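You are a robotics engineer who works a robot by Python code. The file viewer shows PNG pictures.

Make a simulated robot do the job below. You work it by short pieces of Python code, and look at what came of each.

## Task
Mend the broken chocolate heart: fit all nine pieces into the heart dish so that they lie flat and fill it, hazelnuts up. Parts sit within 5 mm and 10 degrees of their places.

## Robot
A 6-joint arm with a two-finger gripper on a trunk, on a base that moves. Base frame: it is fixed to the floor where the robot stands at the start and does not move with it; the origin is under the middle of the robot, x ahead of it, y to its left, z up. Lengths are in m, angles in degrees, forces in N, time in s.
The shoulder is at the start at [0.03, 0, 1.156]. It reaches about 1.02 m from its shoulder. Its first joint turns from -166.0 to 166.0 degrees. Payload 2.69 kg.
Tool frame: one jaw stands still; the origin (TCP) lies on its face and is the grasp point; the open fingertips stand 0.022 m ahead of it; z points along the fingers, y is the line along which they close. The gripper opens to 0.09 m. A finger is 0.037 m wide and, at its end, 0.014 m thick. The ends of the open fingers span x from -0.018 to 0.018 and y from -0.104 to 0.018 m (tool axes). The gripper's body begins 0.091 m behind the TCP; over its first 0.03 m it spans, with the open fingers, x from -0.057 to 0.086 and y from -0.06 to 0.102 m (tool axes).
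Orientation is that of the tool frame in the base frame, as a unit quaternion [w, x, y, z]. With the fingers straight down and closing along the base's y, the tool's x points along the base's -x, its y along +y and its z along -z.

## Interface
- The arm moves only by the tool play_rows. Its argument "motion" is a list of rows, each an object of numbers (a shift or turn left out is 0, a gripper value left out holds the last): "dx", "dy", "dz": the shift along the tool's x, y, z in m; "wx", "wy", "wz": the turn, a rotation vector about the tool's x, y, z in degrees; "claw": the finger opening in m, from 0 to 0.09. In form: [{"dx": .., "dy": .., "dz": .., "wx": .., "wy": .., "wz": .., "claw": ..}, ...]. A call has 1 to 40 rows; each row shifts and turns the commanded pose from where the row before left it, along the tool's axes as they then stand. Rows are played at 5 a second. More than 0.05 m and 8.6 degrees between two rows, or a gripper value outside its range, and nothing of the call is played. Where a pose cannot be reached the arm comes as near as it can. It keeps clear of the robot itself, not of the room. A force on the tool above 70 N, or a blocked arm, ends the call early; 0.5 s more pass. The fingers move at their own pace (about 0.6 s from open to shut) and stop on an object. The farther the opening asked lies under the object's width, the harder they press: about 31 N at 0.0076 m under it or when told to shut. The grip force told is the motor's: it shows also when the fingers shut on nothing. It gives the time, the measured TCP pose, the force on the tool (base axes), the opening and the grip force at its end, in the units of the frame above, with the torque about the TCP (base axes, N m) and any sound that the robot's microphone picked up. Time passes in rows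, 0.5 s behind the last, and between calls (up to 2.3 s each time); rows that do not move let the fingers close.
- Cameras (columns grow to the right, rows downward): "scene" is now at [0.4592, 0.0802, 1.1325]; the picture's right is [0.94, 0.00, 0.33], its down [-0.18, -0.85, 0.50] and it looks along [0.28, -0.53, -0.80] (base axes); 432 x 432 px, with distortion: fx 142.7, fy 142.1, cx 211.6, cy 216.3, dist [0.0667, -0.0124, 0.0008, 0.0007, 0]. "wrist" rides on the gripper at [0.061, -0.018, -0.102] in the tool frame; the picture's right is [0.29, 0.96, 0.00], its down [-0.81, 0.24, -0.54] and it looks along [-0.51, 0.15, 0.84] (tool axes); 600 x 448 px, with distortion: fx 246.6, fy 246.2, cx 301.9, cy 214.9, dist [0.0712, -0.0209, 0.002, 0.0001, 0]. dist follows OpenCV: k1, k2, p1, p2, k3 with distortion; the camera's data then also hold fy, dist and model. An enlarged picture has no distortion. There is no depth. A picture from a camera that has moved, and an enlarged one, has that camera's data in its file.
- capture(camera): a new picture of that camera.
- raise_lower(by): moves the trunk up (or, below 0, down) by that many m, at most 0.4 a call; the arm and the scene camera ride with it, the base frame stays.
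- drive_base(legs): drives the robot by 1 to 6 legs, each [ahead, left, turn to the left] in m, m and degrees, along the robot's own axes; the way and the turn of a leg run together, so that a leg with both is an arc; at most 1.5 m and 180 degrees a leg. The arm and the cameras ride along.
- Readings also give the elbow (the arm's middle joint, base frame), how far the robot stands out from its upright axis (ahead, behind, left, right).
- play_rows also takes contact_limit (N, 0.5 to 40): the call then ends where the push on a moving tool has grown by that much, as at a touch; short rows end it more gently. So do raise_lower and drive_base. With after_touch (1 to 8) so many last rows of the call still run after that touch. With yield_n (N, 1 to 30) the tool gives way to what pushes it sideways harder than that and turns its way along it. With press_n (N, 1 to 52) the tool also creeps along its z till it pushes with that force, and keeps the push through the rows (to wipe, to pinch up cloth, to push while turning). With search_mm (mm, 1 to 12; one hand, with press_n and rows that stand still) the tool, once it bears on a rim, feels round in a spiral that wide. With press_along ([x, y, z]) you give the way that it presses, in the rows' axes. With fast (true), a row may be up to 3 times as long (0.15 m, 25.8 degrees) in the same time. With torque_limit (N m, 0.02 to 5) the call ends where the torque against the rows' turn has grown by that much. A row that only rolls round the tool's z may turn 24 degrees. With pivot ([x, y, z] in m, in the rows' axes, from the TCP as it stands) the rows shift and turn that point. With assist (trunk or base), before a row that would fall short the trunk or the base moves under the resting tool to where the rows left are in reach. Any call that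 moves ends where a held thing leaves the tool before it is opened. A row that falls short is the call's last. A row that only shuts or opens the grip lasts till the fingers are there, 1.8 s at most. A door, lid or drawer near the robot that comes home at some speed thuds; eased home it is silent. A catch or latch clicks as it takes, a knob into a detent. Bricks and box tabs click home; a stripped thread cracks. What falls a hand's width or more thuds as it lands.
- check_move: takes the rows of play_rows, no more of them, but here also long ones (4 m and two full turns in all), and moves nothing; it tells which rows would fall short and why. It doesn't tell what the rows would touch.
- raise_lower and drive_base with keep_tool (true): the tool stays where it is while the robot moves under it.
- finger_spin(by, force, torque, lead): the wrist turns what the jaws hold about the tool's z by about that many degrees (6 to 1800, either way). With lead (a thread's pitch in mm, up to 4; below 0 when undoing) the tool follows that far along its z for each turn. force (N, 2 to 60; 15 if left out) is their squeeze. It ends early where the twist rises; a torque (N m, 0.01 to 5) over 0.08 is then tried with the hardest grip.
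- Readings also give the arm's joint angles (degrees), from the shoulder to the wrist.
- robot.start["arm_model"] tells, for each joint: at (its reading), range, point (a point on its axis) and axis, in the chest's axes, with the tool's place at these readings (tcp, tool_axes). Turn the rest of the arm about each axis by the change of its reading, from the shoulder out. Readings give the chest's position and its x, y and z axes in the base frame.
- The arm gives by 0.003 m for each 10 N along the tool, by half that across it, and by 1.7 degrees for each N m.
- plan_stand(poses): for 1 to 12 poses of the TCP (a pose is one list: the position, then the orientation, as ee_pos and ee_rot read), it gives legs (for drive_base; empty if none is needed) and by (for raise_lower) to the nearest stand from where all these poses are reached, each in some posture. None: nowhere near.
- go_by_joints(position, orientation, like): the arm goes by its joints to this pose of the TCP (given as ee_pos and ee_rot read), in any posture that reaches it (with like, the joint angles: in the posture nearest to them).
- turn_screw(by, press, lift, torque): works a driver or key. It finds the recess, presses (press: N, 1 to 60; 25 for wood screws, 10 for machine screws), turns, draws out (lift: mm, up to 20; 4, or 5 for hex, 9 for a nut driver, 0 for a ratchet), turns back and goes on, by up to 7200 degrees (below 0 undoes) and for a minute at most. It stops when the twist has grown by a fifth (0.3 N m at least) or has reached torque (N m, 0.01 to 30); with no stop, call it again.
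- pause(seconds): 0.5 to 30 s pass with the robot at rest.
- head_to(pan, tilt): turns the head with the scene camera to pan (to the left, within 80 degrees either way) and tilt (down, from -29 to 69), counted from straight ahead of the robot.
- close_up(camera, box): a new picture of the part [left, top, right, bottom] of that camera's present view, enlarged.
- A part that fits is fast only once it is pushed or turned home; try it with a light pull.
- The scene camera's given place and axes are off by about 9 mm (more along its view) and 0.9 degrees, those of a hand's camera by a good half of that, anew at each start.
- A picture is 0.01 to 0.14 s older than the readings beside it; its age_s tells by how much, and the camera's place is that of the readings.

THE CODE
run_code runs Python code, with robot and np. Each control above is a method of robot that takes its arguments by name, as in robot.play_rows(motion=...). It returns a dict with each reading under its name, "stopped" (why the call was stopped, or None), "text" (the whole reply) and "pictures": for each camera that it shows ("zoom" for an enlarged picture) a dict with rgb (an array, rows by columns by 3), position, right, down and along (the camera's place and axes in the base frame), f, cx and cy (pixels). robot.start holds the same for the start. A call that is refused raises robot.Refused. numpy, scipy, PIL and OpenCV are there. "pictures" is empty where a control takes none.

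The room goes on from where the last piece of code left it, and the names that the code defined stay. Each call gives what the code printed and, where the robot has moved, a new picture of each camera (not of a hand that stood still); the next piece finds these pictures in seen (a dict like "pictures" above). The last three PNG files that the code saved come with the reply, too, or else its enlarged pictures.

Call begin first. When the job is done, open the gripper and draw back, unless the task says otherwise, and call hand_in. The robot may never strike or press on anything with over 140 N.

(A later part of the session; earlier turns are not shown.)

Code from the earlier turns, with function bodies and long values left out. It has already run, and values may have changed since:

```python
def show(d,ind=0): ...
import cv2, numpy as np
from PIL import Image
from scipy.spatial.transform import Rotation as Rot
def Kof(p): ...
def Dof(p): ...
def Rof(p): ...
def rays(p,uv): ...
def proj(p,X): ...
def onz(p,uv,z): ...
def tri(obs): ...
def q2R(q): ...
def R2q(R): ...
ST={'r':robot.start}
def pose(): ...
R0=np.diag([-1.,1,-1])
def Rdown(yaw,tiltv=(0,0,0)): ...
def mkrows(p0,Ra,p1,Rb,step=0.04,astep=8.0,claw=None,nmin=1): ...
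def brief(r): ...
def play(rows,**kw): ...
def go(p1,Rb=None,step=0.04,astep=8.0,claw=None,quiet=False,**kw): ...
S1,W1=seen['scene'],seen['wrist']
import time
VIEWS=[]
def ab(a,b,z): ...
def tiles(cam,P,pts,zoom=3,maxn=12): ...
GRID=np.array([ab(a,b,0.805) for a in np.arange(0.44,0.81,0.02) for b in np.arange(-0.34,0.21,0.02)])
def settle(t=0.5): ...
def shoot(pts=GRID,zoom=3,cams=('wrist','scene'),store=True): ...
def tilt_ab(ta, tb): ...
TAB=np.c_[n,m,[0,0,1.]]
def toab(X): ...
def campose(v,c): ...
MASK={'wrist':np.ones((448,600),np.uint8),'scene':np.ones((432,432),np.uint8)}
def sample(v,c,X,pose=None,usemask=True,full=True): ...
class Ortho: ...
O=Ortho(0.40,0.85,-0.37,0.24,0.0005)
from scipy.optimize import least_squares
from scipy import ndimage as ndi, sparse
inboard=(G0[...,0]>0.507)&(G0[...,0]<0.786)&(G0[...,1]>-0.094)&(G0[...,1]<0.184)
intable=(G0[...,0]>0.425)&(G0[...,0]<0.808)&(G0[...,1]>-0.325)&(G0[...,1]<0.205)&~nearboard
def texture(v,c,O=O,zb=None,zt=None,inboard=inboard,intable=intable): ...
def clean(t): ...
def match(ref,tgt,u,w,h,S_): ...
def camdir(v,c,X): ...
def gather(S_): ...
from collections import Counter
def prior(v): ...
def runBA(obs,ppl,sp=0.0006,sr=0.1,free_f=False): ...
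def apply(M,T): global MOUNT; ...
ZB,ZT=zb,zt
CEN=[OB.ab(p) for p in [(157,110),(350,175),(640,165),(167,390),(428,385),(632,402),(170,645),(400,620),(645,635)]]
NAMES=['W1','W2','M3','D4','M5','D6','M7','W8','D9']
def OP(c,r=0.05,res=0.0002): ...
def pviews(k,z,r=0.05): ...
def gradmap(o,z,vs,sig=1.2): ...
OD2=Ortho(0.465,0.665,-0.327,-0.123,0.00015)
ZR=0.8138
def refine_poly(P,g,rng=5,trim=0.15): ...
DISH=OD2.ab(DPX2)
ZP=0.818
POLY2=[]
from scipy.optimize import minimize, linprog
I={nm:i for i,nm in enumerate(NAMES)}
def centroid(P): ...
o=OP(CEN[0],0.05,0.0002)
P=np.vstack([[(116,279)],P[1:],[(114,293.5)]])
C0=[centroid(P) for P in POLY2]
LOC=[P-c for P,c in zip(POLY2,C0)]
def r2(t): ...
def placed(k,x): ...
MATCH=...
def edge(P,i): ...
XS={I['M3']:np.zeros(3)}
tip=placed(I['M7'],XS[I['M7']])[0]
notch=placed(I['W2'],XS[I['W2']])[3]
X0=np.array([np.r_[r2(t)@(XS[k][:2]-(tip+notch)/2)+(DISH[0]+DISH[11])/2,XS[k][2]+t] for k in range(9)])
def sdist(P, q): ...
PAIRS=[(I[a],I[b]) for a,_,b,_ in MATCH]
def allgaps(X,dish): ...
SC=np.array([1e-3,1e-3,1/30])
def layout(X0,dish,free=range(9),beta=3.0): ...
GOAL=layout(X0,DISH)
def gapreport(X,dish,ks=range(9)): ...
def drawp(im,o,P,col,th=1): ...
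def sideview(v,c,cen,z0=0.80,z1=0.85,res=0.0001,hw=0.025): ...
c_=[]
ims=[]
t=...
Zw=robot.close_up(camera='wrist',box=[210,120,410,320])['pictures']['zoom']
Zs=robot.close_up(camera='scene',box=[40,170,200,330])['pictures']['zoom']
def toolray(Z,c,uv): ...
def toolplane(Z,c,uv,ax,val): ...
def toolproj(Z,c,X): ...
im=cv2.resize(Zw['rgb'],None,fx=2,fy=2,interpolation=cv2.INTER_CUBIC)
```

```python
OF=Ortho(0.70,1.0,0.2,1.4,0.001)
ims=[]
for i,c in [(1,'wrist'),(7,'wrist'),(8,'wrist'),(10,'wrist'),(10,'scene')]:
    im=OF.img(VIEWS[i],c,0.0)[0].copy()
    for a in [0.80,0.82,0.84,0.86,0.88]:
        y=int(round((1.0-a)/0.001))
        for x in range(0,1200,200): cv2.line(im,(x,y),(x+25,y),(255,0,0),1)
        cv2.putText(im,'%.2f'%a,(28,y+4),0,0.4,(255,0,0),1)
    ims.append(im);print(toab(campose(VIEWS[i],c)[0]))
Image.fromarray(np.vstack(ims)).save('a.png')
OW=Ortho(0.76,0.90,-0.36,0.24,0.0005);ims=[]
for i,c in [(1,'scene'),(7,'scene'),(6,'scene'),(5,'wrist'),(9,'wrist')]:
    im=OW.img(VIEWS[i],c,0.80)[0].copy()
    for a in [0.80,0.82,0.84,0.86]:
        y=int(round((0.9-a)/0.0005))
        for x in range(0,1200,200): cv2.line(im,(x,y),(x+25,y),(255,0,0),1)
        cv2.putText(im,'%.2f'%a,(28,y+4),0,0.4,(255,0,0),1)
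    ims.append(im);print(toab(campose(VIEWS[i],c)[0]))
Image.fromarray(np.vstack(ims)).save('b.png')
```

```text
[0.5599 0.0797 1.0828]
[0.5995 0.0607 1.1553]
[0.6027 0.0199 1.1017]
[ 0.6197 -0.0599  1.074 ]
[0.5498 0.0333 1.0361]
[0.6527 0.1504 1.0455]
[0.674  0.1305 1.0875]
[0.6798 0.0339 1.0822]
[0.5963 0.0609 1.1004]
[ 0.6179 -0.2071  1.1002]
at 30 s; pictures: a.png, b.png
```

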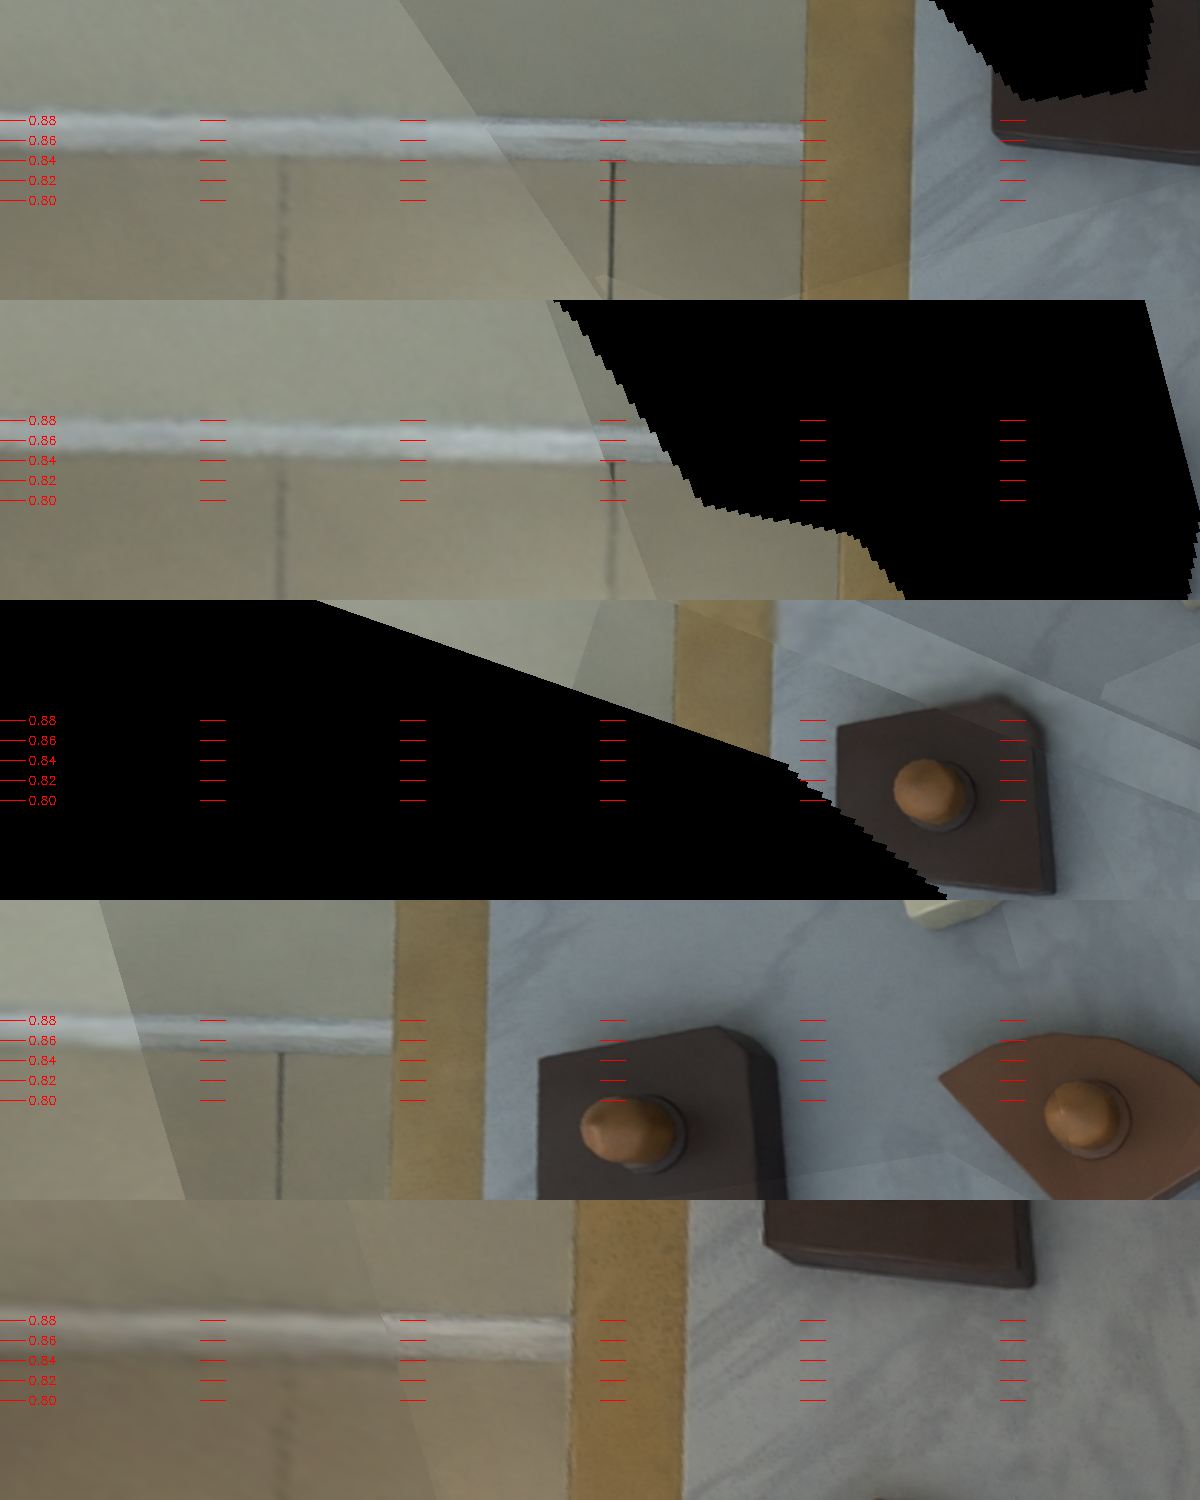

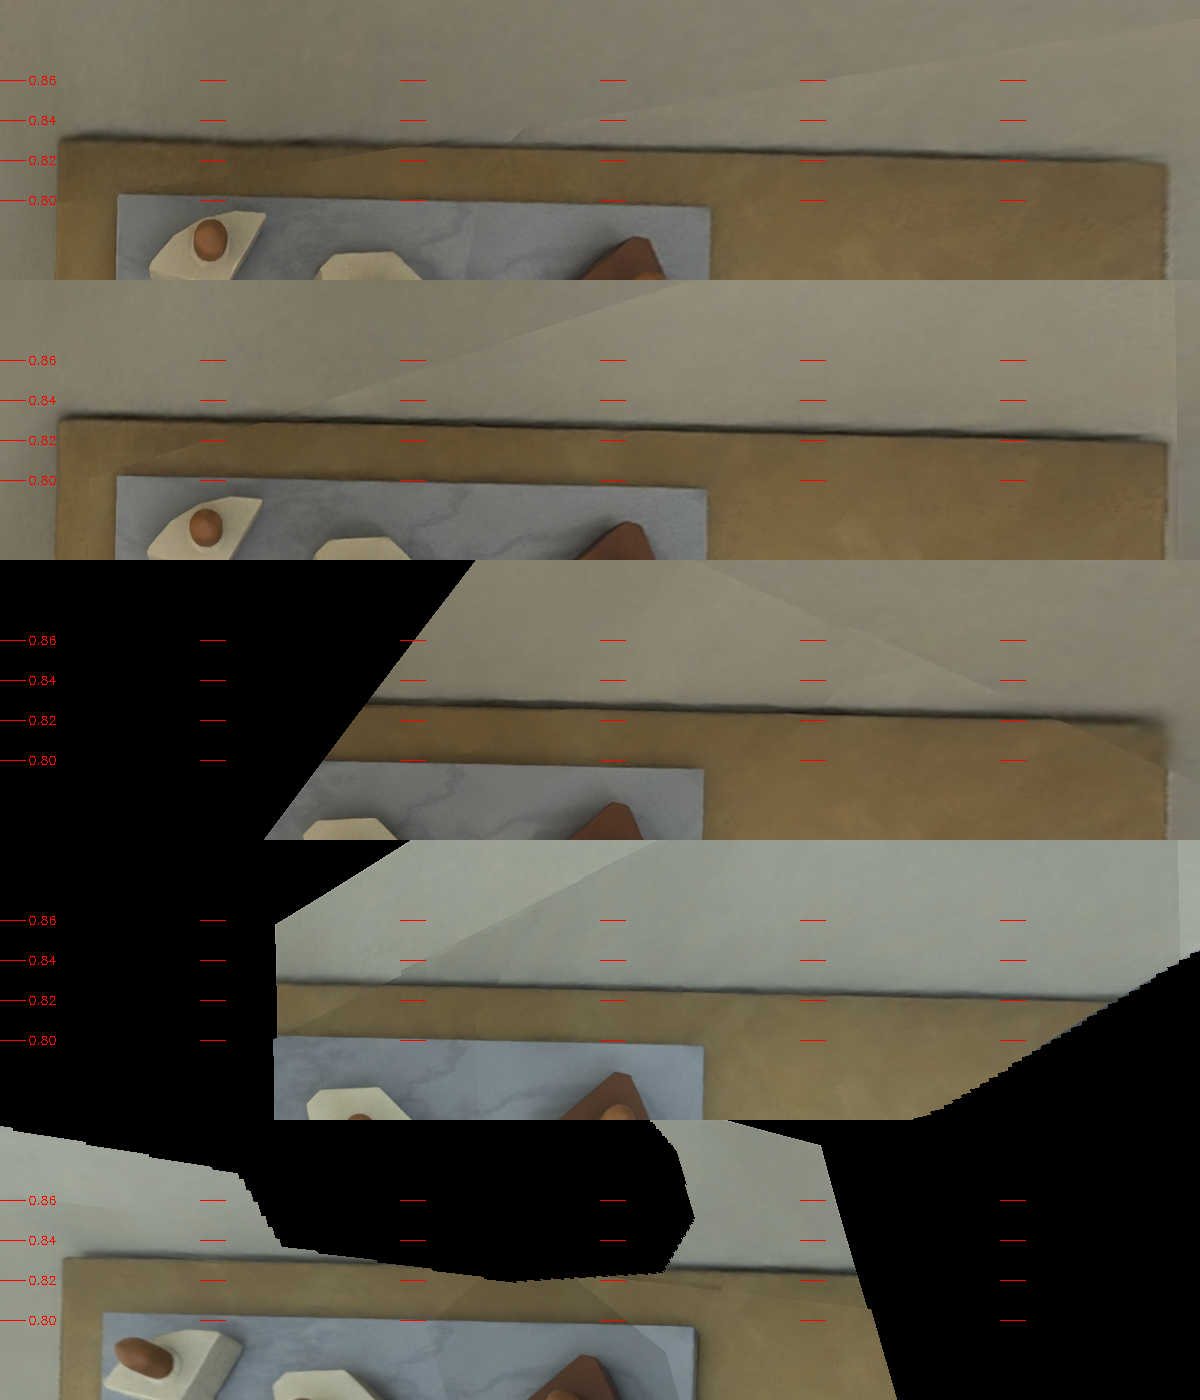

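```python
def stat(r=None):
    r=r or ST['r'];p=toab(r['ee_pos']);R=q2R(r['ee_rot']);e=Rot.from_matrix(R@R0.T).as_euler('zyx',degrees=True)
    print('ab',np.round(p*1e3,1),'ypr',np.round(e,2),'F',r['ft_force'],'T',r['wrist_torque'],'w',r['width'],r['grasp_force'],'stop',r['stopped'])
go(ab(0.455,-0.02,0.90),Rdown(-15),claw=0.015,quiet=True);go(ab(0.455,-0.02,0.834),Rdown(-15),quiet=True);stat(settle(1.0))
r=play([dict(dz=0.0005)]*36,contact_limit=3);print(r['text'])
stat(settle(1.0))
v=dict();vt=shoot(pts=GRID,zoom=2.5,store=False);print(toab(prior(vt)[0]))
r=play([dict(dz=-0.004)]*2);stat(r)
```

```text
ab [455.4 -20.  834.1] ypr [-15.4   -0.02   0.11] F [0.0, -0.8, 0.4] T [0.02, 0.0, 0.02] w 0.0148 0.0 stop None
time: 39.3
ee_pos: [0.4335, -0.1342, 0.823]
ee_rot: [0.0, 0.134, 0.991, 0.001]
ft_force: [0.0, 1.9, 2.6]
wrist_torque: [0.04, 0.04, -0.02]
width: 0.0148
grasp_force: 0.1
joint angles: [18.4, 43.9, 0.0, 124.7, 0.1, 11.2, -3.1]
elbow: [0.3226, -0.0992, 1.4202]
joints allow a turn about the tool's z of: [170.0, -170.0]
trunk travel left (down, up): [-0.225, 0.315]
robot x, y, heading: [-0.0002, 0.0002, 0.1]
stands out: [0.527, 0.27, 0.27, 0.27]
chest position: [0.0033, -0.001, 1.1554]
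chest axes: [[1.0, 0.0, -0.0029], [0.0, 1.0, 0.0008], [0.0029, -0.0008, 1.0]]
head pan, tilt: [-19.5, 32.0]
stopped in row 28: the force on the tool changed by as much as was asked; the commanded pose now lies on the row's line, as far along as the tool got
ab [453.3 -20.2 823. ] ypr [-15.4   -0.02   0.11] F [0.4, 0.6, 1.0] T [0.01, 0.05, -0.04] w 0.0148 0.2 stop None
[ 0.4537 -0.0196  0.8223]
ab [452.6 -18.  830.6] ypr [-15.29  -0.11  -0.02] F [-0.1, 0.1, -0.2] T [-0.01, 0.0, 0.0] w 0.0148 0.0 stop None
at 42 s; pictures: scene, wrist, 197_zoom.png, 198_zoom.png, 199_zoom.png
```

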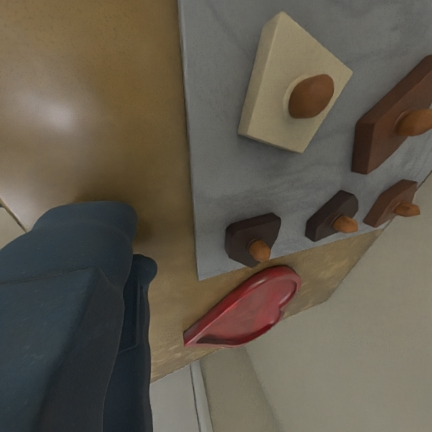

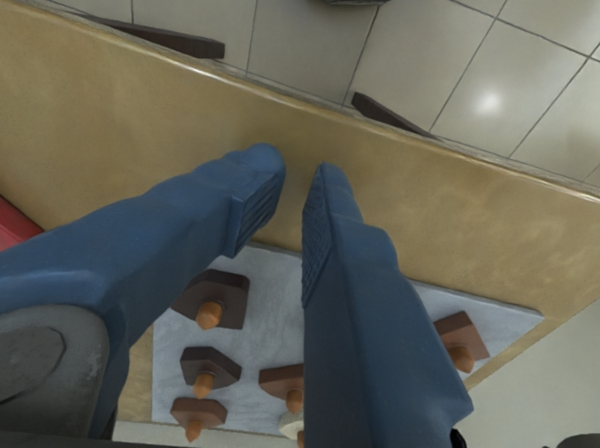

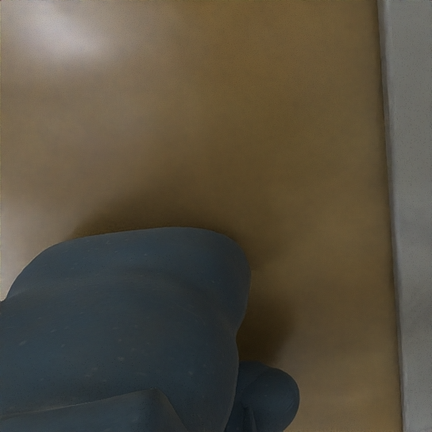

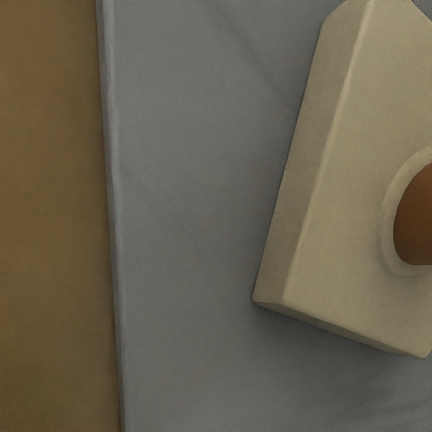

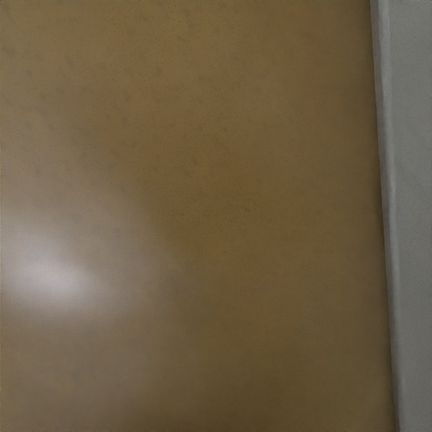

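```python
TEX={(i,c):texture(v,c) for i,v in enumerate(VIEWS) for c in ['wrist','scene']}
acc=np.zeros((O.H,O.W));wt=np.zeros_like(acc);Xg=O.grid(ZB)
for (i,c),t in TEX.items():
    tx,mk=clean(t);d=Xg-campose(VIEWS[i],c)[0];D_=np.linalg.norm(d,axis=-1)
    w=mk*(VIEWS[i][c]['f']/D_*np.abs(d[...,2])/D_)**3
    acc+=t[0]*w;wt+=w
MAP=((cv2.GaussianBlur((acc/np.maximum(wt,1e-9)).astype(np.float32),(0,0),0.7)*(wt>0)).astype(np.float32),(wt>0).astype(np.float32))
Image.fromarray(np.clip(128+MAP[0]*3000,0,255).astype(np.uint8)).save('a.png')
def setT(v,p,R):
    v['T']=(p,R)
    for c in MOUNT: v[c+'_pose']=(p+R@MOUNT[c][0],R@MOUNT[c][1])
MASK_OPEN={k:x.copy() for k,x in MASK.items()}
MASK['wrist'][:]=1;MASK['scene'][:]=1
cv2.fillPoly(MASK['wrist'],[np.array([(0,240),(150,180),(225,148),(262,139),(285,150),(290,185),(275,215),(240,260),(190,285),(135,340),(122,448),(0,448)]),np.array([(299,448),(299,205),(319,160),(342,163),(365,220),(390,230),(402,270),(478,408),(470,448)])],0)
cv2.fillPoly(MASK['scene'],[np.array([(0,245),(48,203),(100,198),(130,202),(140,215),(137,250),(160,258),(162,280),(158,432),(0,432)])],0)
def texobs(v,S_=8,cams=('wrist','scene')):
    out=[];h=30
    for c in cams:
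        if c not in v: continue
        t=clean(texture(v,c))
        for w in range(70,O.H-60,30):
            for u in range(70,O.W-60,30):
                if not(inboard[w,u] or intable[w,u]): continue
                pl=inboard[w,u]
                if (intable if pl else inboard)[w-h:w+h+1,u-h:u+h+1].any(): continue
                if (t[1][w-h:w+h+1,u-h:u+h+1]*MAP[1][w-h:w+h+1,u-h:u+h+1]).mean()<0.35: continue
                r=match(MAP,t,u,w,h,S_)
                if r is None: continue
                z=ZB if pl else ZT
                out.append((c,camdir(v,c,O.X(np.array([u,w])+r[0],z)),O.X([u,w],z)))
    return out
def rob(e): return e*np.sqrt(2*np.log1p(e*e/2)/np.maximum(e*e,1e-12))
def locate(v,verbose=True):
    p0,Ra=prior(v);setT(v,p0,Ra);ob=texobs(v);v['texobs']=ob
    if len(ob)<3: print('few matches',len(ob));return v['T']
    mo=np.array([MOUNT[c][0] for c,_,_ in ob]);D=np.array([MOUNT[c][1]@d for c,d,_ in ob]);X=np.array([x for _,_,x in ob])
    def err(x):
        R=Rot.from_rotvec(x[3:]).as_matrix()@Ra;o=p0+x[:3]+mo@R.T;d=D@R.T
        return (o+d*((X[:,2]-o[:,2])/d[:,2])[:,None]-X)[:,:2]
    s=least_squares(lambda x:np.r_[rob(err(x).ravel()/0.00025),x[:3]/0.0005,x[3:]/np.radians(0.07)],np.zeros(6),x_scale=1e-3)
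    setT(v,p0+s.x[:3],Rot.from_rotvec(s.x[3:]).as_matrix()@Ra)
    if verbose: print('loc n',Counter(c for c,_,_ in ob),'med',round(np.median(np.linalg.norm(err(s.x),axis=1))*1e3,2),'d',np.round(toab(s.x[:3])*1e3,2),np.round(np.degrees(s.x[3:]),2),'->',fmt(*v['T']))
    return v['T']
def fmt(p,R): return '%s %s'%(np.round(toab(p)*1e3,2),np.round(Rot.from_matrix(R@R0.T).as_euler('zyx',degrees=True),2))
t0=time.time();locate(vt);print(time.time()-t0)
```

```text
loc n Counter({'scene': 119, 'wrist': 100}) med 0.14 d [ 0.35 -0.05 -0.21] [-0.01 -0.01  0.02] -> [454.09 -19.68 822.06] [-15.37  -0.01  -0.01]
6.367431879043579
at 42 s; pictures: a.png
```

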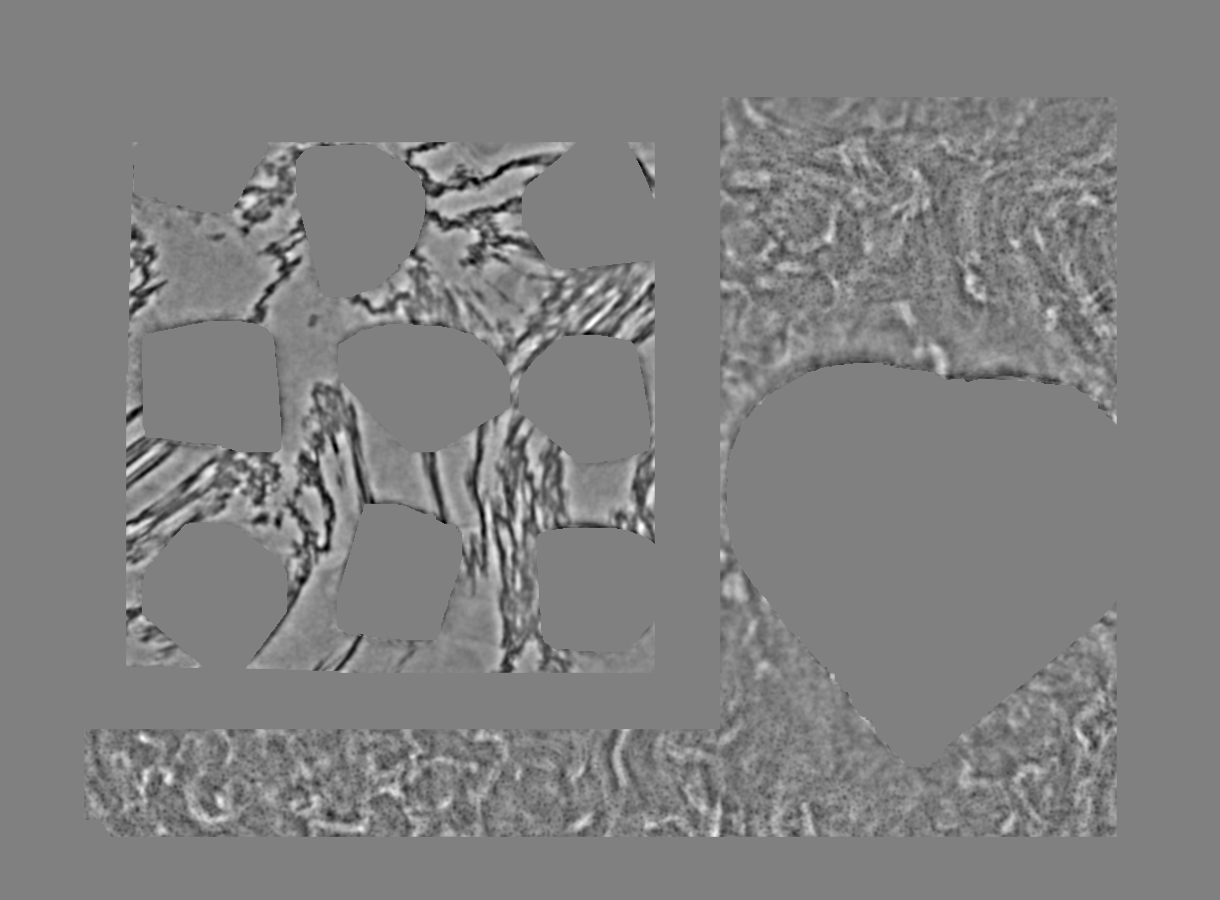

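```python
def texture(v,c,O=O):
    X=O.grid(ZT); X[...,2]=np.where(inboard,ZB,ZT)
    acc=np.zeros((O.H,O.W),np.float32);wt=np.zeros_like(acc)
    dist=np.linalg.norm(X-campose(v,c)[0],axis=-1)
    for T in v[c+'_t']+[None]:
        vv=dict(v);vv[c+'_t']=[] if T is None else [T]
        im,ok=sample(vv,c,X,full=T is None)
        if T is None: ok&=(dist/v[c]['f']*dist/np.abs(X[...,2]-campose(v,c)[0][2])<0.0022)
        if ok.sum()<500: continue
        f=cv2.GaussianBlur(im.astype(np.float32),(0,0),1.0)+1
        r_,g_,b_=f[...,0],f[...,1],f[...,2];gray=f.mean(-1)
        mb=inboard&ok&(b_>0.95*r_)&(b_<1.35*r_)&(gray>72)&(gray<215)
        mt=intable&ok&(g_>0.72*r_)&(g_<0.95*r_)&(b_<0.72*r_)&(gray>55)
        k=int(0.008/O.res)|1
        mk=cv2.erode(cv2.morphologyEx((mb|mt).astype(np.uint8),cv2.MORPH_CLOSE,np.ones((3,3),np.uint8)),np.ones((k,k),np.uint8)).astype(np.float32)
        L=np.log(cv2.GaussianBlur(im.astype(np.float32).mean(-1),(0,0),0.0005/O.res)+5);s=0.003/O.res
        hp=L-cv2.GaussianBlur(L*mk,(0,0),s)/(cv2.GaussianBlur(mk,(0,0),s)+1e-6)
        w=0.2 if T is None else 1
        acc+=np.clip(hp,-0.06,0.06)*mk*w;wt+=mk*w
    return acc/np.maximum(wt,1e-3),(wt>0)
def quick():
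    r=settle();v=dict(p=np.array(r['ee_pos']),R=q2R(r['ee_rot']),q=r['joint angles'],w=r['width'])
    for c in MOUNT: v[c]=robot.capture(camera=c)['pictures'][c];v[c+'_t']=[]
    return v
def rel(d=(0,0,0),yaw=0,nrow=1,**kw):
    """shift by d in table axes (m), yaw in degrees"""
    p,R=pose();return play(mkrows(p,R,p+TAB@np.array(d,float),Rot.from_euler('z',yaw,degrees=True).as_matrix()@R,nmin=nrow),**kw)
go(ab(0.47,0.0,0.89),Rdown(-15),quiet=True);go(ab(0.60,-0.01,0.885),Rdown(-15),quiet=True)
prev=locate(quick())
for d,yaw in [((0,0,0),0),((.001,0,0),0),((-.001,0,0),0),((0,.001,0),0),((0,-.001,0),0),((0,0,-.015),0),((0,0,0),1),((0,0,0),-1),((0.0005,0.0005,0),0),((0,0,0.015),0)]:
    rel(d,yaw,nrow=1 if abs(d[2])<0.01 else 6);v=quick();T_=locate(v,False)
    print(np.array(d)*1e3,yaw,'moved',np.round(toab(T_[0]-prev[0])*1e3,2),np.round(np.degrees(Rot.from_matrix(T_[1]@prev[1].T).as_rotvec()),2),'read-true',np.round(toab(v['p']-T_[0])*1e3,2),len(v['texobs']));prev=T_
```

```text
loc n Counter({'wrist': 71, 'scene': 16}) med 0.19 d [0.25 0.02 0.06] [ 0.01 -0.03 -0.01] -> [600.05 -10.43 886.02] [-14.81   0.03   0.03]
[0. 0. 0.] 0 moved [-0.05  0.02 -0.04] [-0.   -0.05  0.  ] read-true [-0.5   0.22  0.82] 87
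[1. 0. 0.] 0 moved [ 1.26 -1.04 -0.02] [ 0.01 -0.    0.  ] read-true [-0.29  0.4  -0.56] 99
[-1.  0.  0.] 0 moved [-0.87  0.41 -0.32] [ 0.01 -0.02  0.  ] read-true [-0.62  0.61  0.06] 92
[0. 1. 0.] 0 moved [-0.72  0.95  0.38] [-0.01  0.03 -0.02] read-true [-0.63 -0.32 -1.02] 84
[ 0. -1.  0.] 0 moved [ 0.19 -0.59 -0.42] [ 0.01 -0.01  0.01] read-true [ 0.19 -0.39 -0.89] 90
[  0.   0. -15.] 0 moved [ -0.65  -0.28 -14.2 ] [-0.04  0.06 -0.01] read-true [-1.08  0.11 -0.39] 92
[0. 0. 0.] 1 moved [ 0.26 -0.03 -0.7 ] [0.03 0.09 0.82] read-true [-0.27  0.42 -1.79] 95
[0. 0. 0.] -1 moved [0.19 0.38 0.47] [ 0.1   0.02 -1.  ] read-true [-0.33 -0.44  0.24] 91
[0.5 0.5 0. ] 0 moved [-0.03 -0.03 -0.09] [ 0.01 -0.02 -0.  ] read-true [-0.3  -0.41  0.34] 92
[ 0.  0. 15.] 0 moved [ 0.48  0.05 14.66] [ 0.02 -0.02  0.  ] read-true [-0.24 -0.94 -0.92] 95
at 57 s; pictures: scene, wrist
```

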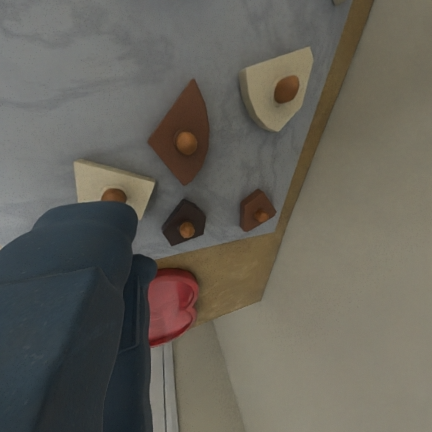

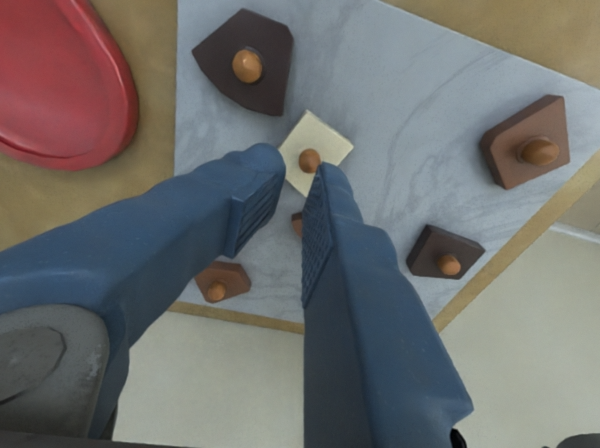

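```python
CMD={}
def sync(T_): CMD['p'],CMD['R']=T_[0].copy(),T_[1].copy()
def mv(p1,Rb=None,step=0.03,astep=8.0,claw=None,nmin=1,tail=0,**kw):
    """move from the tracked pose (CMD) to the pose given"""
    p1=np.array(p1,float);Rb=CMD['R'] if Rb is None else Rb
    rows=mkrows(CMD['p'],CMD['R'],p1,Rb,step,astep,claw,nmin)+[{}]*0
    rows+=[dict(dx=0.0)]*tail
    for i in range(0,len(rows),40):
        r=play(rows[i:i+40],**kw)
        if r['stopped']:
            print('STOP',r['stopped']);sync(pose());return r
    CMD['p'],CMD['R']=p1.copy(),Rb.copy()
    p,R=pose()
    if np.linalg.norm(p-p1)>0.004 or Rot.from_matrix(R@Rb.T).magnitude()>0.02: print('OFF',fmt(p,R),'want',fmt(p1,Rb));sync(pose())
    return r
def yawof(R): return Rot.from_matrix(R@R0.T).as_euler('zyx',degrees=True)[0]
def travel(p1,yaw0,yaw1,claw=None,**kw):
    """straight move with the turn going from yaw0 to yaw1 as numbers (no short cut)"""
    N=max(1,int(np.ceil(abs(yaw1-yaw0)/150)));pa=CMD['p'].copy()
    for i in range(1,N+1):
        r=mv(pa+(np.array(p1)-pa)*i/N,Rdown(yaw0+(yaw1-yaw0)*i/N),claw=claw,**kw)
        if r['stopped']: break
    CMD['yaw']=yaw1
    return r
def nutpose(c,yaw,z,off=0.009):
    R=Rdown(yaw);return ab(c[0],c[1],z)+R[:,1]*off,R
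def near(rad=0.06,z=None,cen=None):
    p=CMD['p'] if cen is None else cen;g=np.arange(-rad,rad+1e-6,0.008)
    return np.array([[p[0]+x,p[1]+y,p[2]-0.024 if z is None else z] for x in g for y in g if x*x+y*y<=rad*rad])
sync(prev);CMD['yaw']=-15
k=I['M7'];YAW=-95
p1,R1=nutpose(C0[k],YAW,0.885);travel(p1,-15,YAW,claw=0.023)
mv(nutpose(C0[k],YAW,0.862)[0],step=0.005)
v=quick();locate(v);print('want',fmt(CMD['p'],CMD['R']))
Z=robot.close_up(camera='wrist',box=[220,110,370,222])
```

```text
loc n Counter({'wrist': 36, 'scene': 33}) med 0.23 d [-0.02 -0.43  0.11] [-0.03  0.03 -0.  ] -> [561.29 132.05 861.53] [-94.99  -0.13  -0.35]
want [560.92 132.53 862.  ] [-95.   0.  -0.]
at 61 s; pictures: scene, wrist, 253_zoom.png
```

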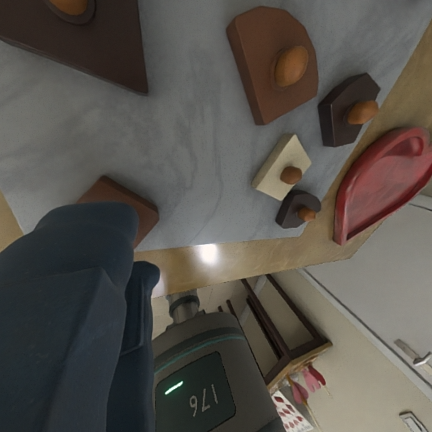

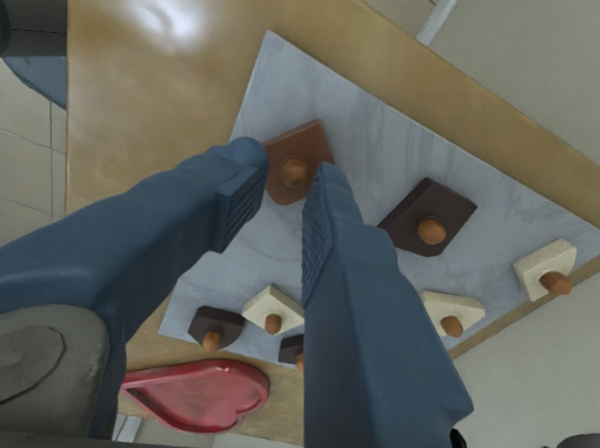

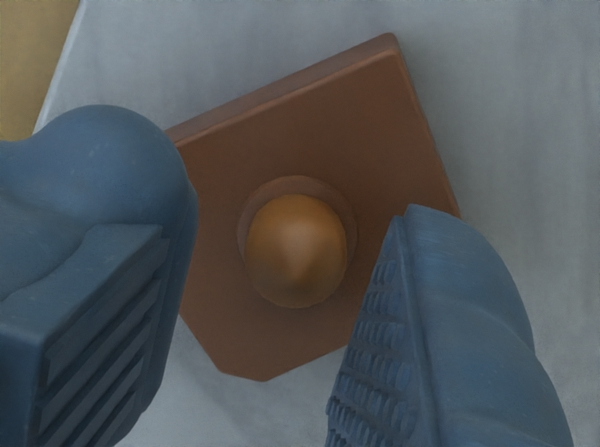

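```python
TH=0.012
def P3(k,x,z):  # pose (origin at top centre, axes) in base of piece k with planar pose x
    return ab(x[0],x[1],z),TAB@Rot.from_euler('z',x[2]).as_matrix()
def planar(T_):
    p=toab(T_[0]);Rr=TAB.T@T_[1];return np.array([p[0],p[1],np.arctan2(Rr[1,0]-Rr[0,1],Rr[0,0]+Rr[1,1])]),p[2],np.degrees(Rr[:2,2])
def polysamples(P,sp=0.002,trim=0.0018):
    area=np.sum(P[:,0]*np.roll(P[:,1],-1)-np.roll(P[:,0],-1)*P[:,1]);pts=[];tg=[];nr=[];ei=[]
    for i in range(len(P)):
        a,b=edge(P,i);L=np.linalg.norm(b-a)
        if L<2*trim+0.0005: continue
        t=(b-a)/L;N=np.array([t[1],-t[0]])*np.sign(area)
        for s in np.linspace(trim,L-trim,max(1,int((L-2*trim)/sp)+1)): pts.append(a+s*t);tg.append(t);nr.append(N);ei.append(i)
    z=np.zeros((len(pts),1));return np.c_[pts,z],np.c_[tg,z],np.c_[nr,z],np.array(ei)
def occluded(X,o,occ,margin=0.001):
    bad=np.zeros(len(X),bool)
    for kind,P,T_ in occ:
        Xl=(X-T_[0])@T_[1];ol=(o-T_[0])@T_[1]
        for z in (np.arange(-TH,0.0001,0.003) if kind=='body' else np.arange(0.002,0.0181,0.003)):
            t=(z-Xl[:,2])/(ol[2]-Xl[:,2]);q=(Xl+(ol-Xl)*t[:,None])[:,:2]
            d=sdist(P,q) if kind=='body' else np.linalg.norm(q,axis=1)-0.0078
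            bad|=(t>0.012)&(d<margin)
    return bad
def measure(v,c,X,Tg,N,rng,pose_=None,thr=0.35,sig=0.00015):
    s=np.arange(-rng-0.0006,rng+0.0006,0.00005);t=np.linspace(-0.001,0.001,9)
    G=X[:,None,None]+s[None,None,:,None]*N[:,None,None]+t[None,:,None,None]*Tg[:,None,None]
    im,ok=sample(v,c,G.reshape(-1,len(s),3),pose=pose_,usemask=False)
    im=im.reshape(len(X),9,len(s),3).astype(np.float32).mean(1);ok=ok.reshape(len(X),-1).all(1)
    blue=(im[...,2]>(1.42 if c=='wrist' else 1.25)*im[...,0]+3).any(1)
    g=np.sqrt((ndi.gaussian_filter1d(np.log(im+10),sig/0.00005,axis=1,order=1,mode='nearest')**2).sum(-1))/0.05
    gw=g*np.exp(-0.5*(s/(rng*1.2))**2)*(np.abs(s)<=rng)
    j=gw.argmax(1);ii=np.arange(len(X))
    for _ in range(4): j=np.clip(j+np.where(g[ii,np.minimum(j+1,len(s)-1)]>g[ii,j],1,np.where(g[ii,j-1]>g[ii,j],-1,0)),1,len(s)-2)
    good=ok&~blue&(g[ii,j]>thr)&(np.abs(s[j])<rng)
    return s[j],good,g[ii,j]
def fingerhit(v,c,X):
    o,R=campose(v,c);C=(X-o)@R
    uv=cv2.projectPoints(C,np.zeros(3),np.zeros(3),Kof(v[c]),Dof(v[c]))[0].reshape(-1,2)
    H,Wd=MASK[c].shape;u=np.clip(uv[:,0],0,Wd-1).astype(int);w=np.clip(uv[:,1],0,H-1).astype(int)
    mk=cv2.dilate(MASK[c],np.ones((7,7),np.uint8)) if v.get('w',0)<0.05 else MASK_OPEN[c]
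    return (mk[w,u]==0)|(C[:,2]<0.02)
def piece_obs(v,k,T_,rng,occ=(),bottom=True,cams=('wrist','scene'),nearside=True):
    pts,tg,nr,ei=polysamples(LOC[k]);out=[]
    for c in cams:
        if c not in v: continue
        o,Rc=campose(v,c);ol=(o-T_[0])@T_[1]
        app=((ol-pts)*nr).sum(1)/ol[2]*TH
        for lev,sel,w in [(0,app<0.0003,1.0),(0,(app>0.002)&nearside,0.5),(-TH,(app>0.0006)&bottom,0.8)]:
            if not sel.any(): continue
            q=pts[sel]+[0,0,lev];X=T_[0]+q@T_[1].T
            s,good,g=measure(v,c,X,tg[sel]@T_[1].T,nr[sel]@T_[1].T,rng,thr=0.2)
            good&=~fingerhit(v,c,X)&~occluded(X,o,list(occ)+[('nut',None,T_)])
            for i in np.where(good)[0]:
                d=X[i]+s[i]*(T_[1]@nr[sel][i])-o
                out.append((o,d/np.linalg.norm(d),q[i],nr[sel][i],w*(1 if c=='wrist' else 0.8),c,ei[sel][i]))
    return out
def fit_piece(v,k,T0,dof=6,occ=(),rngs=(0.002,0.001,0.0006),sig=(0.002,0.002,0.001,2,2,3),verbose=True,**kw):
    vs=v if isinstance(v,list) else [v]
    x=np.zeros(6);sg=np.r_[sig[:3],np.radians(sig[3:])]
    if dof==3: sg[2:5]=1e-6
    mk=lambda x:(T0[0]+x[:3],Rot.from_rotvec(x[3:]).as_matrix()@T0[1])
    for rng in rngs:
        ob=sum([piece_obs(u,k,mk(x),rng,occ,**kw) for u in vs],[])
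        if len(ob)<6: print('too few edges');return T0,ob
        o,d,q,nr,w=[np.array([b[i] for b in ob]) for i in range(5)]
        def err(x):
            p,R=mk(x);ol=(o-p)@R;dl=d@R
            return ((ol+dl*((q[:,2]-ol[:,2])/dl[:,2])[:,None]-q)*nr).sum(1)
        s=least_squares(lambda x:np.r_[rob(err(x)*w/max(0.00015,rng/5))*0.5,x/sg],x,x_scale=sg);x=s.x
    T_=mk(x);cov=np.sqrt(np.diag(np.linalg.inv(s.jac.T@s.jac)))
    if verbose:
        pl,z,tl=planar(T_);print(NAMES[k],'n',dict(Counter((b[5][0],int(b[6])) for b in ob)),'med',round(np.median(np.abs(err(x)))*1e3,2),'\n   ab',np.round(pl[:2]*1e3,2),'th',round(np.degrees(pl[2]),2),'z',round(z*1e3,2),'tilt',np.round(tl,2),'+-',np.round(cov*np.r_[[1e3]*3,[57.3]*3],2))
    return T_,ob
def overlay(v,c,cen,z,polys,rad=0.05,res=0.000125,dots=()):
    o=OP(cen,rad,res);im=o.img(v,c,z,usemask=False)[0].copy();im=(255*(im/255.)**0.75).astype(np.uint8);cam=campose(v,c)[0]
    def px(X):
        d=X-cam;return o.px(toab(cam+d*((z-cam[2])/d[:,2])[:,None])[:,:2])
    for X,col in polys: cv2.polylines(im,[np.round(px(X)*8).astype(np.int32)],True,col,1,cv2.LINE_AA,3)
    for b in dots:
        if b[5]==c: q=px((b[0]+b[1]*0.1)[None])[0];cv2.circle(im,(int(round(q[0])),int(round(q[1]))),2,(255,0,255),-1)
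    return im
def outline(k,T_,lev=0): return T_[0]+np.c_[LOC[k],np.full(len(LOC[k]),lev)]@T_[1].T
def closeview(rad=0.045,zoom=(3.2,3.2),z=None):
    v=quick();pts=near(rad,z)
    for c,zm in zip(['wrist','scene'],zoom):
        P=v[c];uv=proj(P,pts);H,Wd=P['rgb'].shape[:2]
        ok=(uv[:,0]>0)&(uv[:,0]<Wd-1)&(uv[:,1]>0)&(uv[:,1]<H-1);ok[ok]&=MASK[c][uv[ok,1].astype(int),uv[ok,0].astype(int)]>0
        v[c+'_t']=tiles(c,P,pts[ok],zm,maxn=4)
    return v
sync(v['T'])
r=mv(nutpose(C0[k],YAW,0.8415)[0],Rdown(YAW),step=0.003,contact_limit=4);stat(r)
v=closeview();locate(v);print('want',fmt(CMD['p'],CMD['R']))
Tp,ob=fit_piece(v,k,P3(k,np.r_[C0[k],0],ZP));print(C0[k]*1e3)
Image.fromarray(np.hstack([overlay(v,c,C0[k],ZP,[(outline(k,Tp),(0,255,0)),(outline(k,Tp,-TH),(0,160,255))],dots=ob) for c in MOUNT])).save('a.png')
```

```text
ab [561.3 132.6 841.5] ypr [-94.94  -0.17   0.15] F [0.2, 0.2, 0.1] T [-0.03, 0.01, 0.0] w 0.0225 0.0 stop None
loc n Counter({'wrist': 39, 'scene': 29}) med 0.28 d [ 0.31 -0.18  0.04] [-0.06 -0.02 -0.06] -> [561.11 132.91 841.45] [-95.    -0.16   0.1 ]
want [560.92 132.53 841.5 ] [-95.   0.  -0.]
M7 n {('w', 1): 6, ('w', 2): 2, ('w', 3): 1, ('w', 4): 24, ('s', 0): 4, ('s', 3): 10, ('s', 1): 30, ('s', 2): 2} med 0.08 
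   ab [552.17 130.79] th -0.06 z 818.59 tilt [ 1.05 -1.  ] +- [0.16 0.12 0.17 0.56 0.81 0.3 ]
[552.0499 131.022 ]
at 64 s; pictures: scene, wrist, a.png
```

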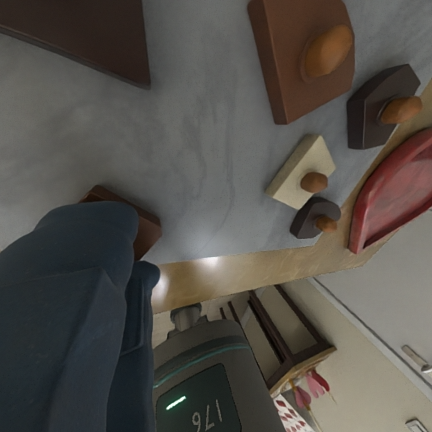

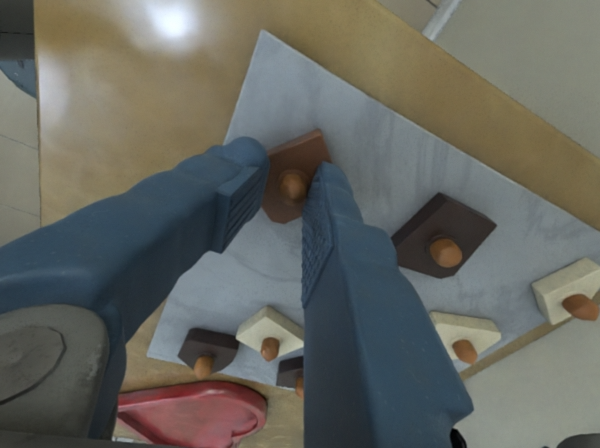

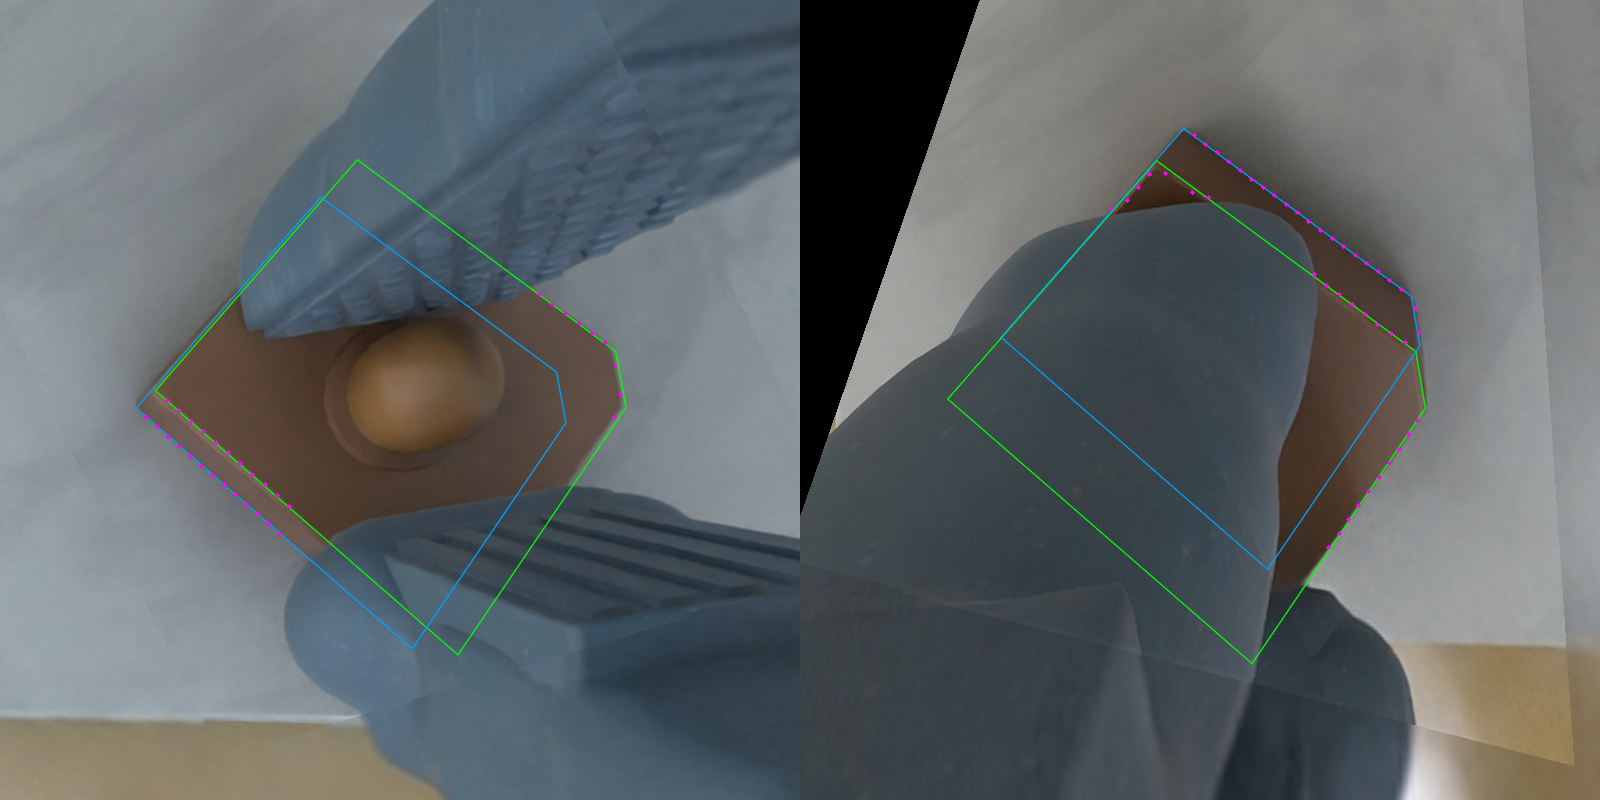

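```python
TH=0.0113
def inhand(v,T_):
    p,R=v['T'];return R.T@(T_[0]-p),R.T@T_[1]
def fromhand(Tt,H): return Tt[0]+Tt[1]@H[0],Tt[1]@H[1]
def hfmt(H): return 'inhand %s tilt(x,y) %s'%(np.round(H[0]*1e3,2),np.round(np.degrees(H[1][:2,2]),2))
Tp,ob=fit_piece(v,k,P3(k,np.r_[C0[k],0],ZP));H0=inhand(v,Tp);print(hfmt(H0))
r=play([dict(claw=c) for c in [0.0195,0.016,0.011]]+[dict(dx=0)]*3);stat(r)
v=closeview();locate(v)
Tg=(Tp[0]+v['T'][1][:,1]*0.0015,Tp[1])
Tp,ob=fit_piece(v,k,Tg);H1=inhand(v,Tp);print(hfmt(H1))
im1=np.hstack([overlay(v,c,C0[k],ZP,[(outline(k,Tp),(0,255,0)),(outline(k,Tp,-TH),(0,160,255))],dots=ob) for c in MOUNT])
r=mv(CMD['p']+[0,0,0.025],step=0.004);stat(r)
v=closeview();locate(v)
Tp,ob=fit_piece(v,k,fromhand(v['T'],H1));H2=inhand(v,Tp);print(hfmt(H2))
im2=np.hstack([overlay(v,c,C0[k],Tp[0][2],[(outline(k,Tp),(0,255,0)),(outline(k,Tp,-TH),(0,160,255))],dots=ob) for c in MOUNT])
Image.fromarray(np.vstack([im1,im2])).save('a.png')
```

```text
M7 n {('w', 1): 6, ('w', 2): 2, ('w', 3): 1, ('w', 4): 24, ('s', 0): 4, ('s', 3): 10, ('s', 1): 30, ('s', 2): 2} med 0.13 
   ab [552.12 130.66] th 0.12 z 818.14 tilt [ 1.08 -0.4 ] +- [0.16 0.12 0.19 0.64 0.82 0.32]
inhand [-0.76 -9.3  23.29] tilt(x,y) [-0.46  1.15]
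ab [561.  132.4 841. ] ypr [-94.94  -0.01   0.16] F [0.8, 0.3, 0.8] T [0.0, -0.02, -0.01] w 0.0124 5.1 stop None
loc n Counter({'wrist': 38, 'scene': 29}) med 0.28 d [ 0.12 -0.29  0.14] [-0.02 -0.02 -0.04] -> [561.01 132.93 841.27] [-95.02   0.05   0.14]
M7 n {('w', 0): 8, ('w', 1): 5, ('w', 2): 2, ('w', 4): 24, ('s', 0): 6, ('s', 3): 10, ('s', 1): 32, ('s', 2): 2} med 0.13 
   ab [554.03 131.5 ] th -1.34 z 818.55 tilt [2.59 0.01] +- [0.1  0.09 0.18 0.58 0.77 0.3 ]
inhand [-0.29 -7.09 22.72] tilt(x,y) [-0.29  2.49]
ab [560.8 133.4 868.1] ypr [-94.94  -0.01   0.16] F [0.3, -0.3, 0.3] T [0.0, 0.01, -0.06] w 0.0119 4.8 stop None
loc n Counter({'wrist': 39, 'scene': 33}) med 0.33 d [ 0.46 -0.54 -0.65] [-0.03  0.01 -0.  ] -> [561.51 132.48 866.9 ] [-94.98   0.     0.14]
M7 n {('w', 0): 8, ('w', 1): 5, ('w', 2): 2, ('w', 4): 24, ('s', 0): 6, ('s', 3): 9, ('s', 1): 31} med 0.1 
   ab [554.7  131.26] th -2.24 z 844.19 tilt [ 2.63 -0.2 ] +- [0.09 0.09 0.18 0.57 0.76 0.27]
inhand [-0.12 -6.91 22.7 ] tilt(x,y) [-0.5   2.55]
at 68 s; pictures: scene, wrist, a.png
```

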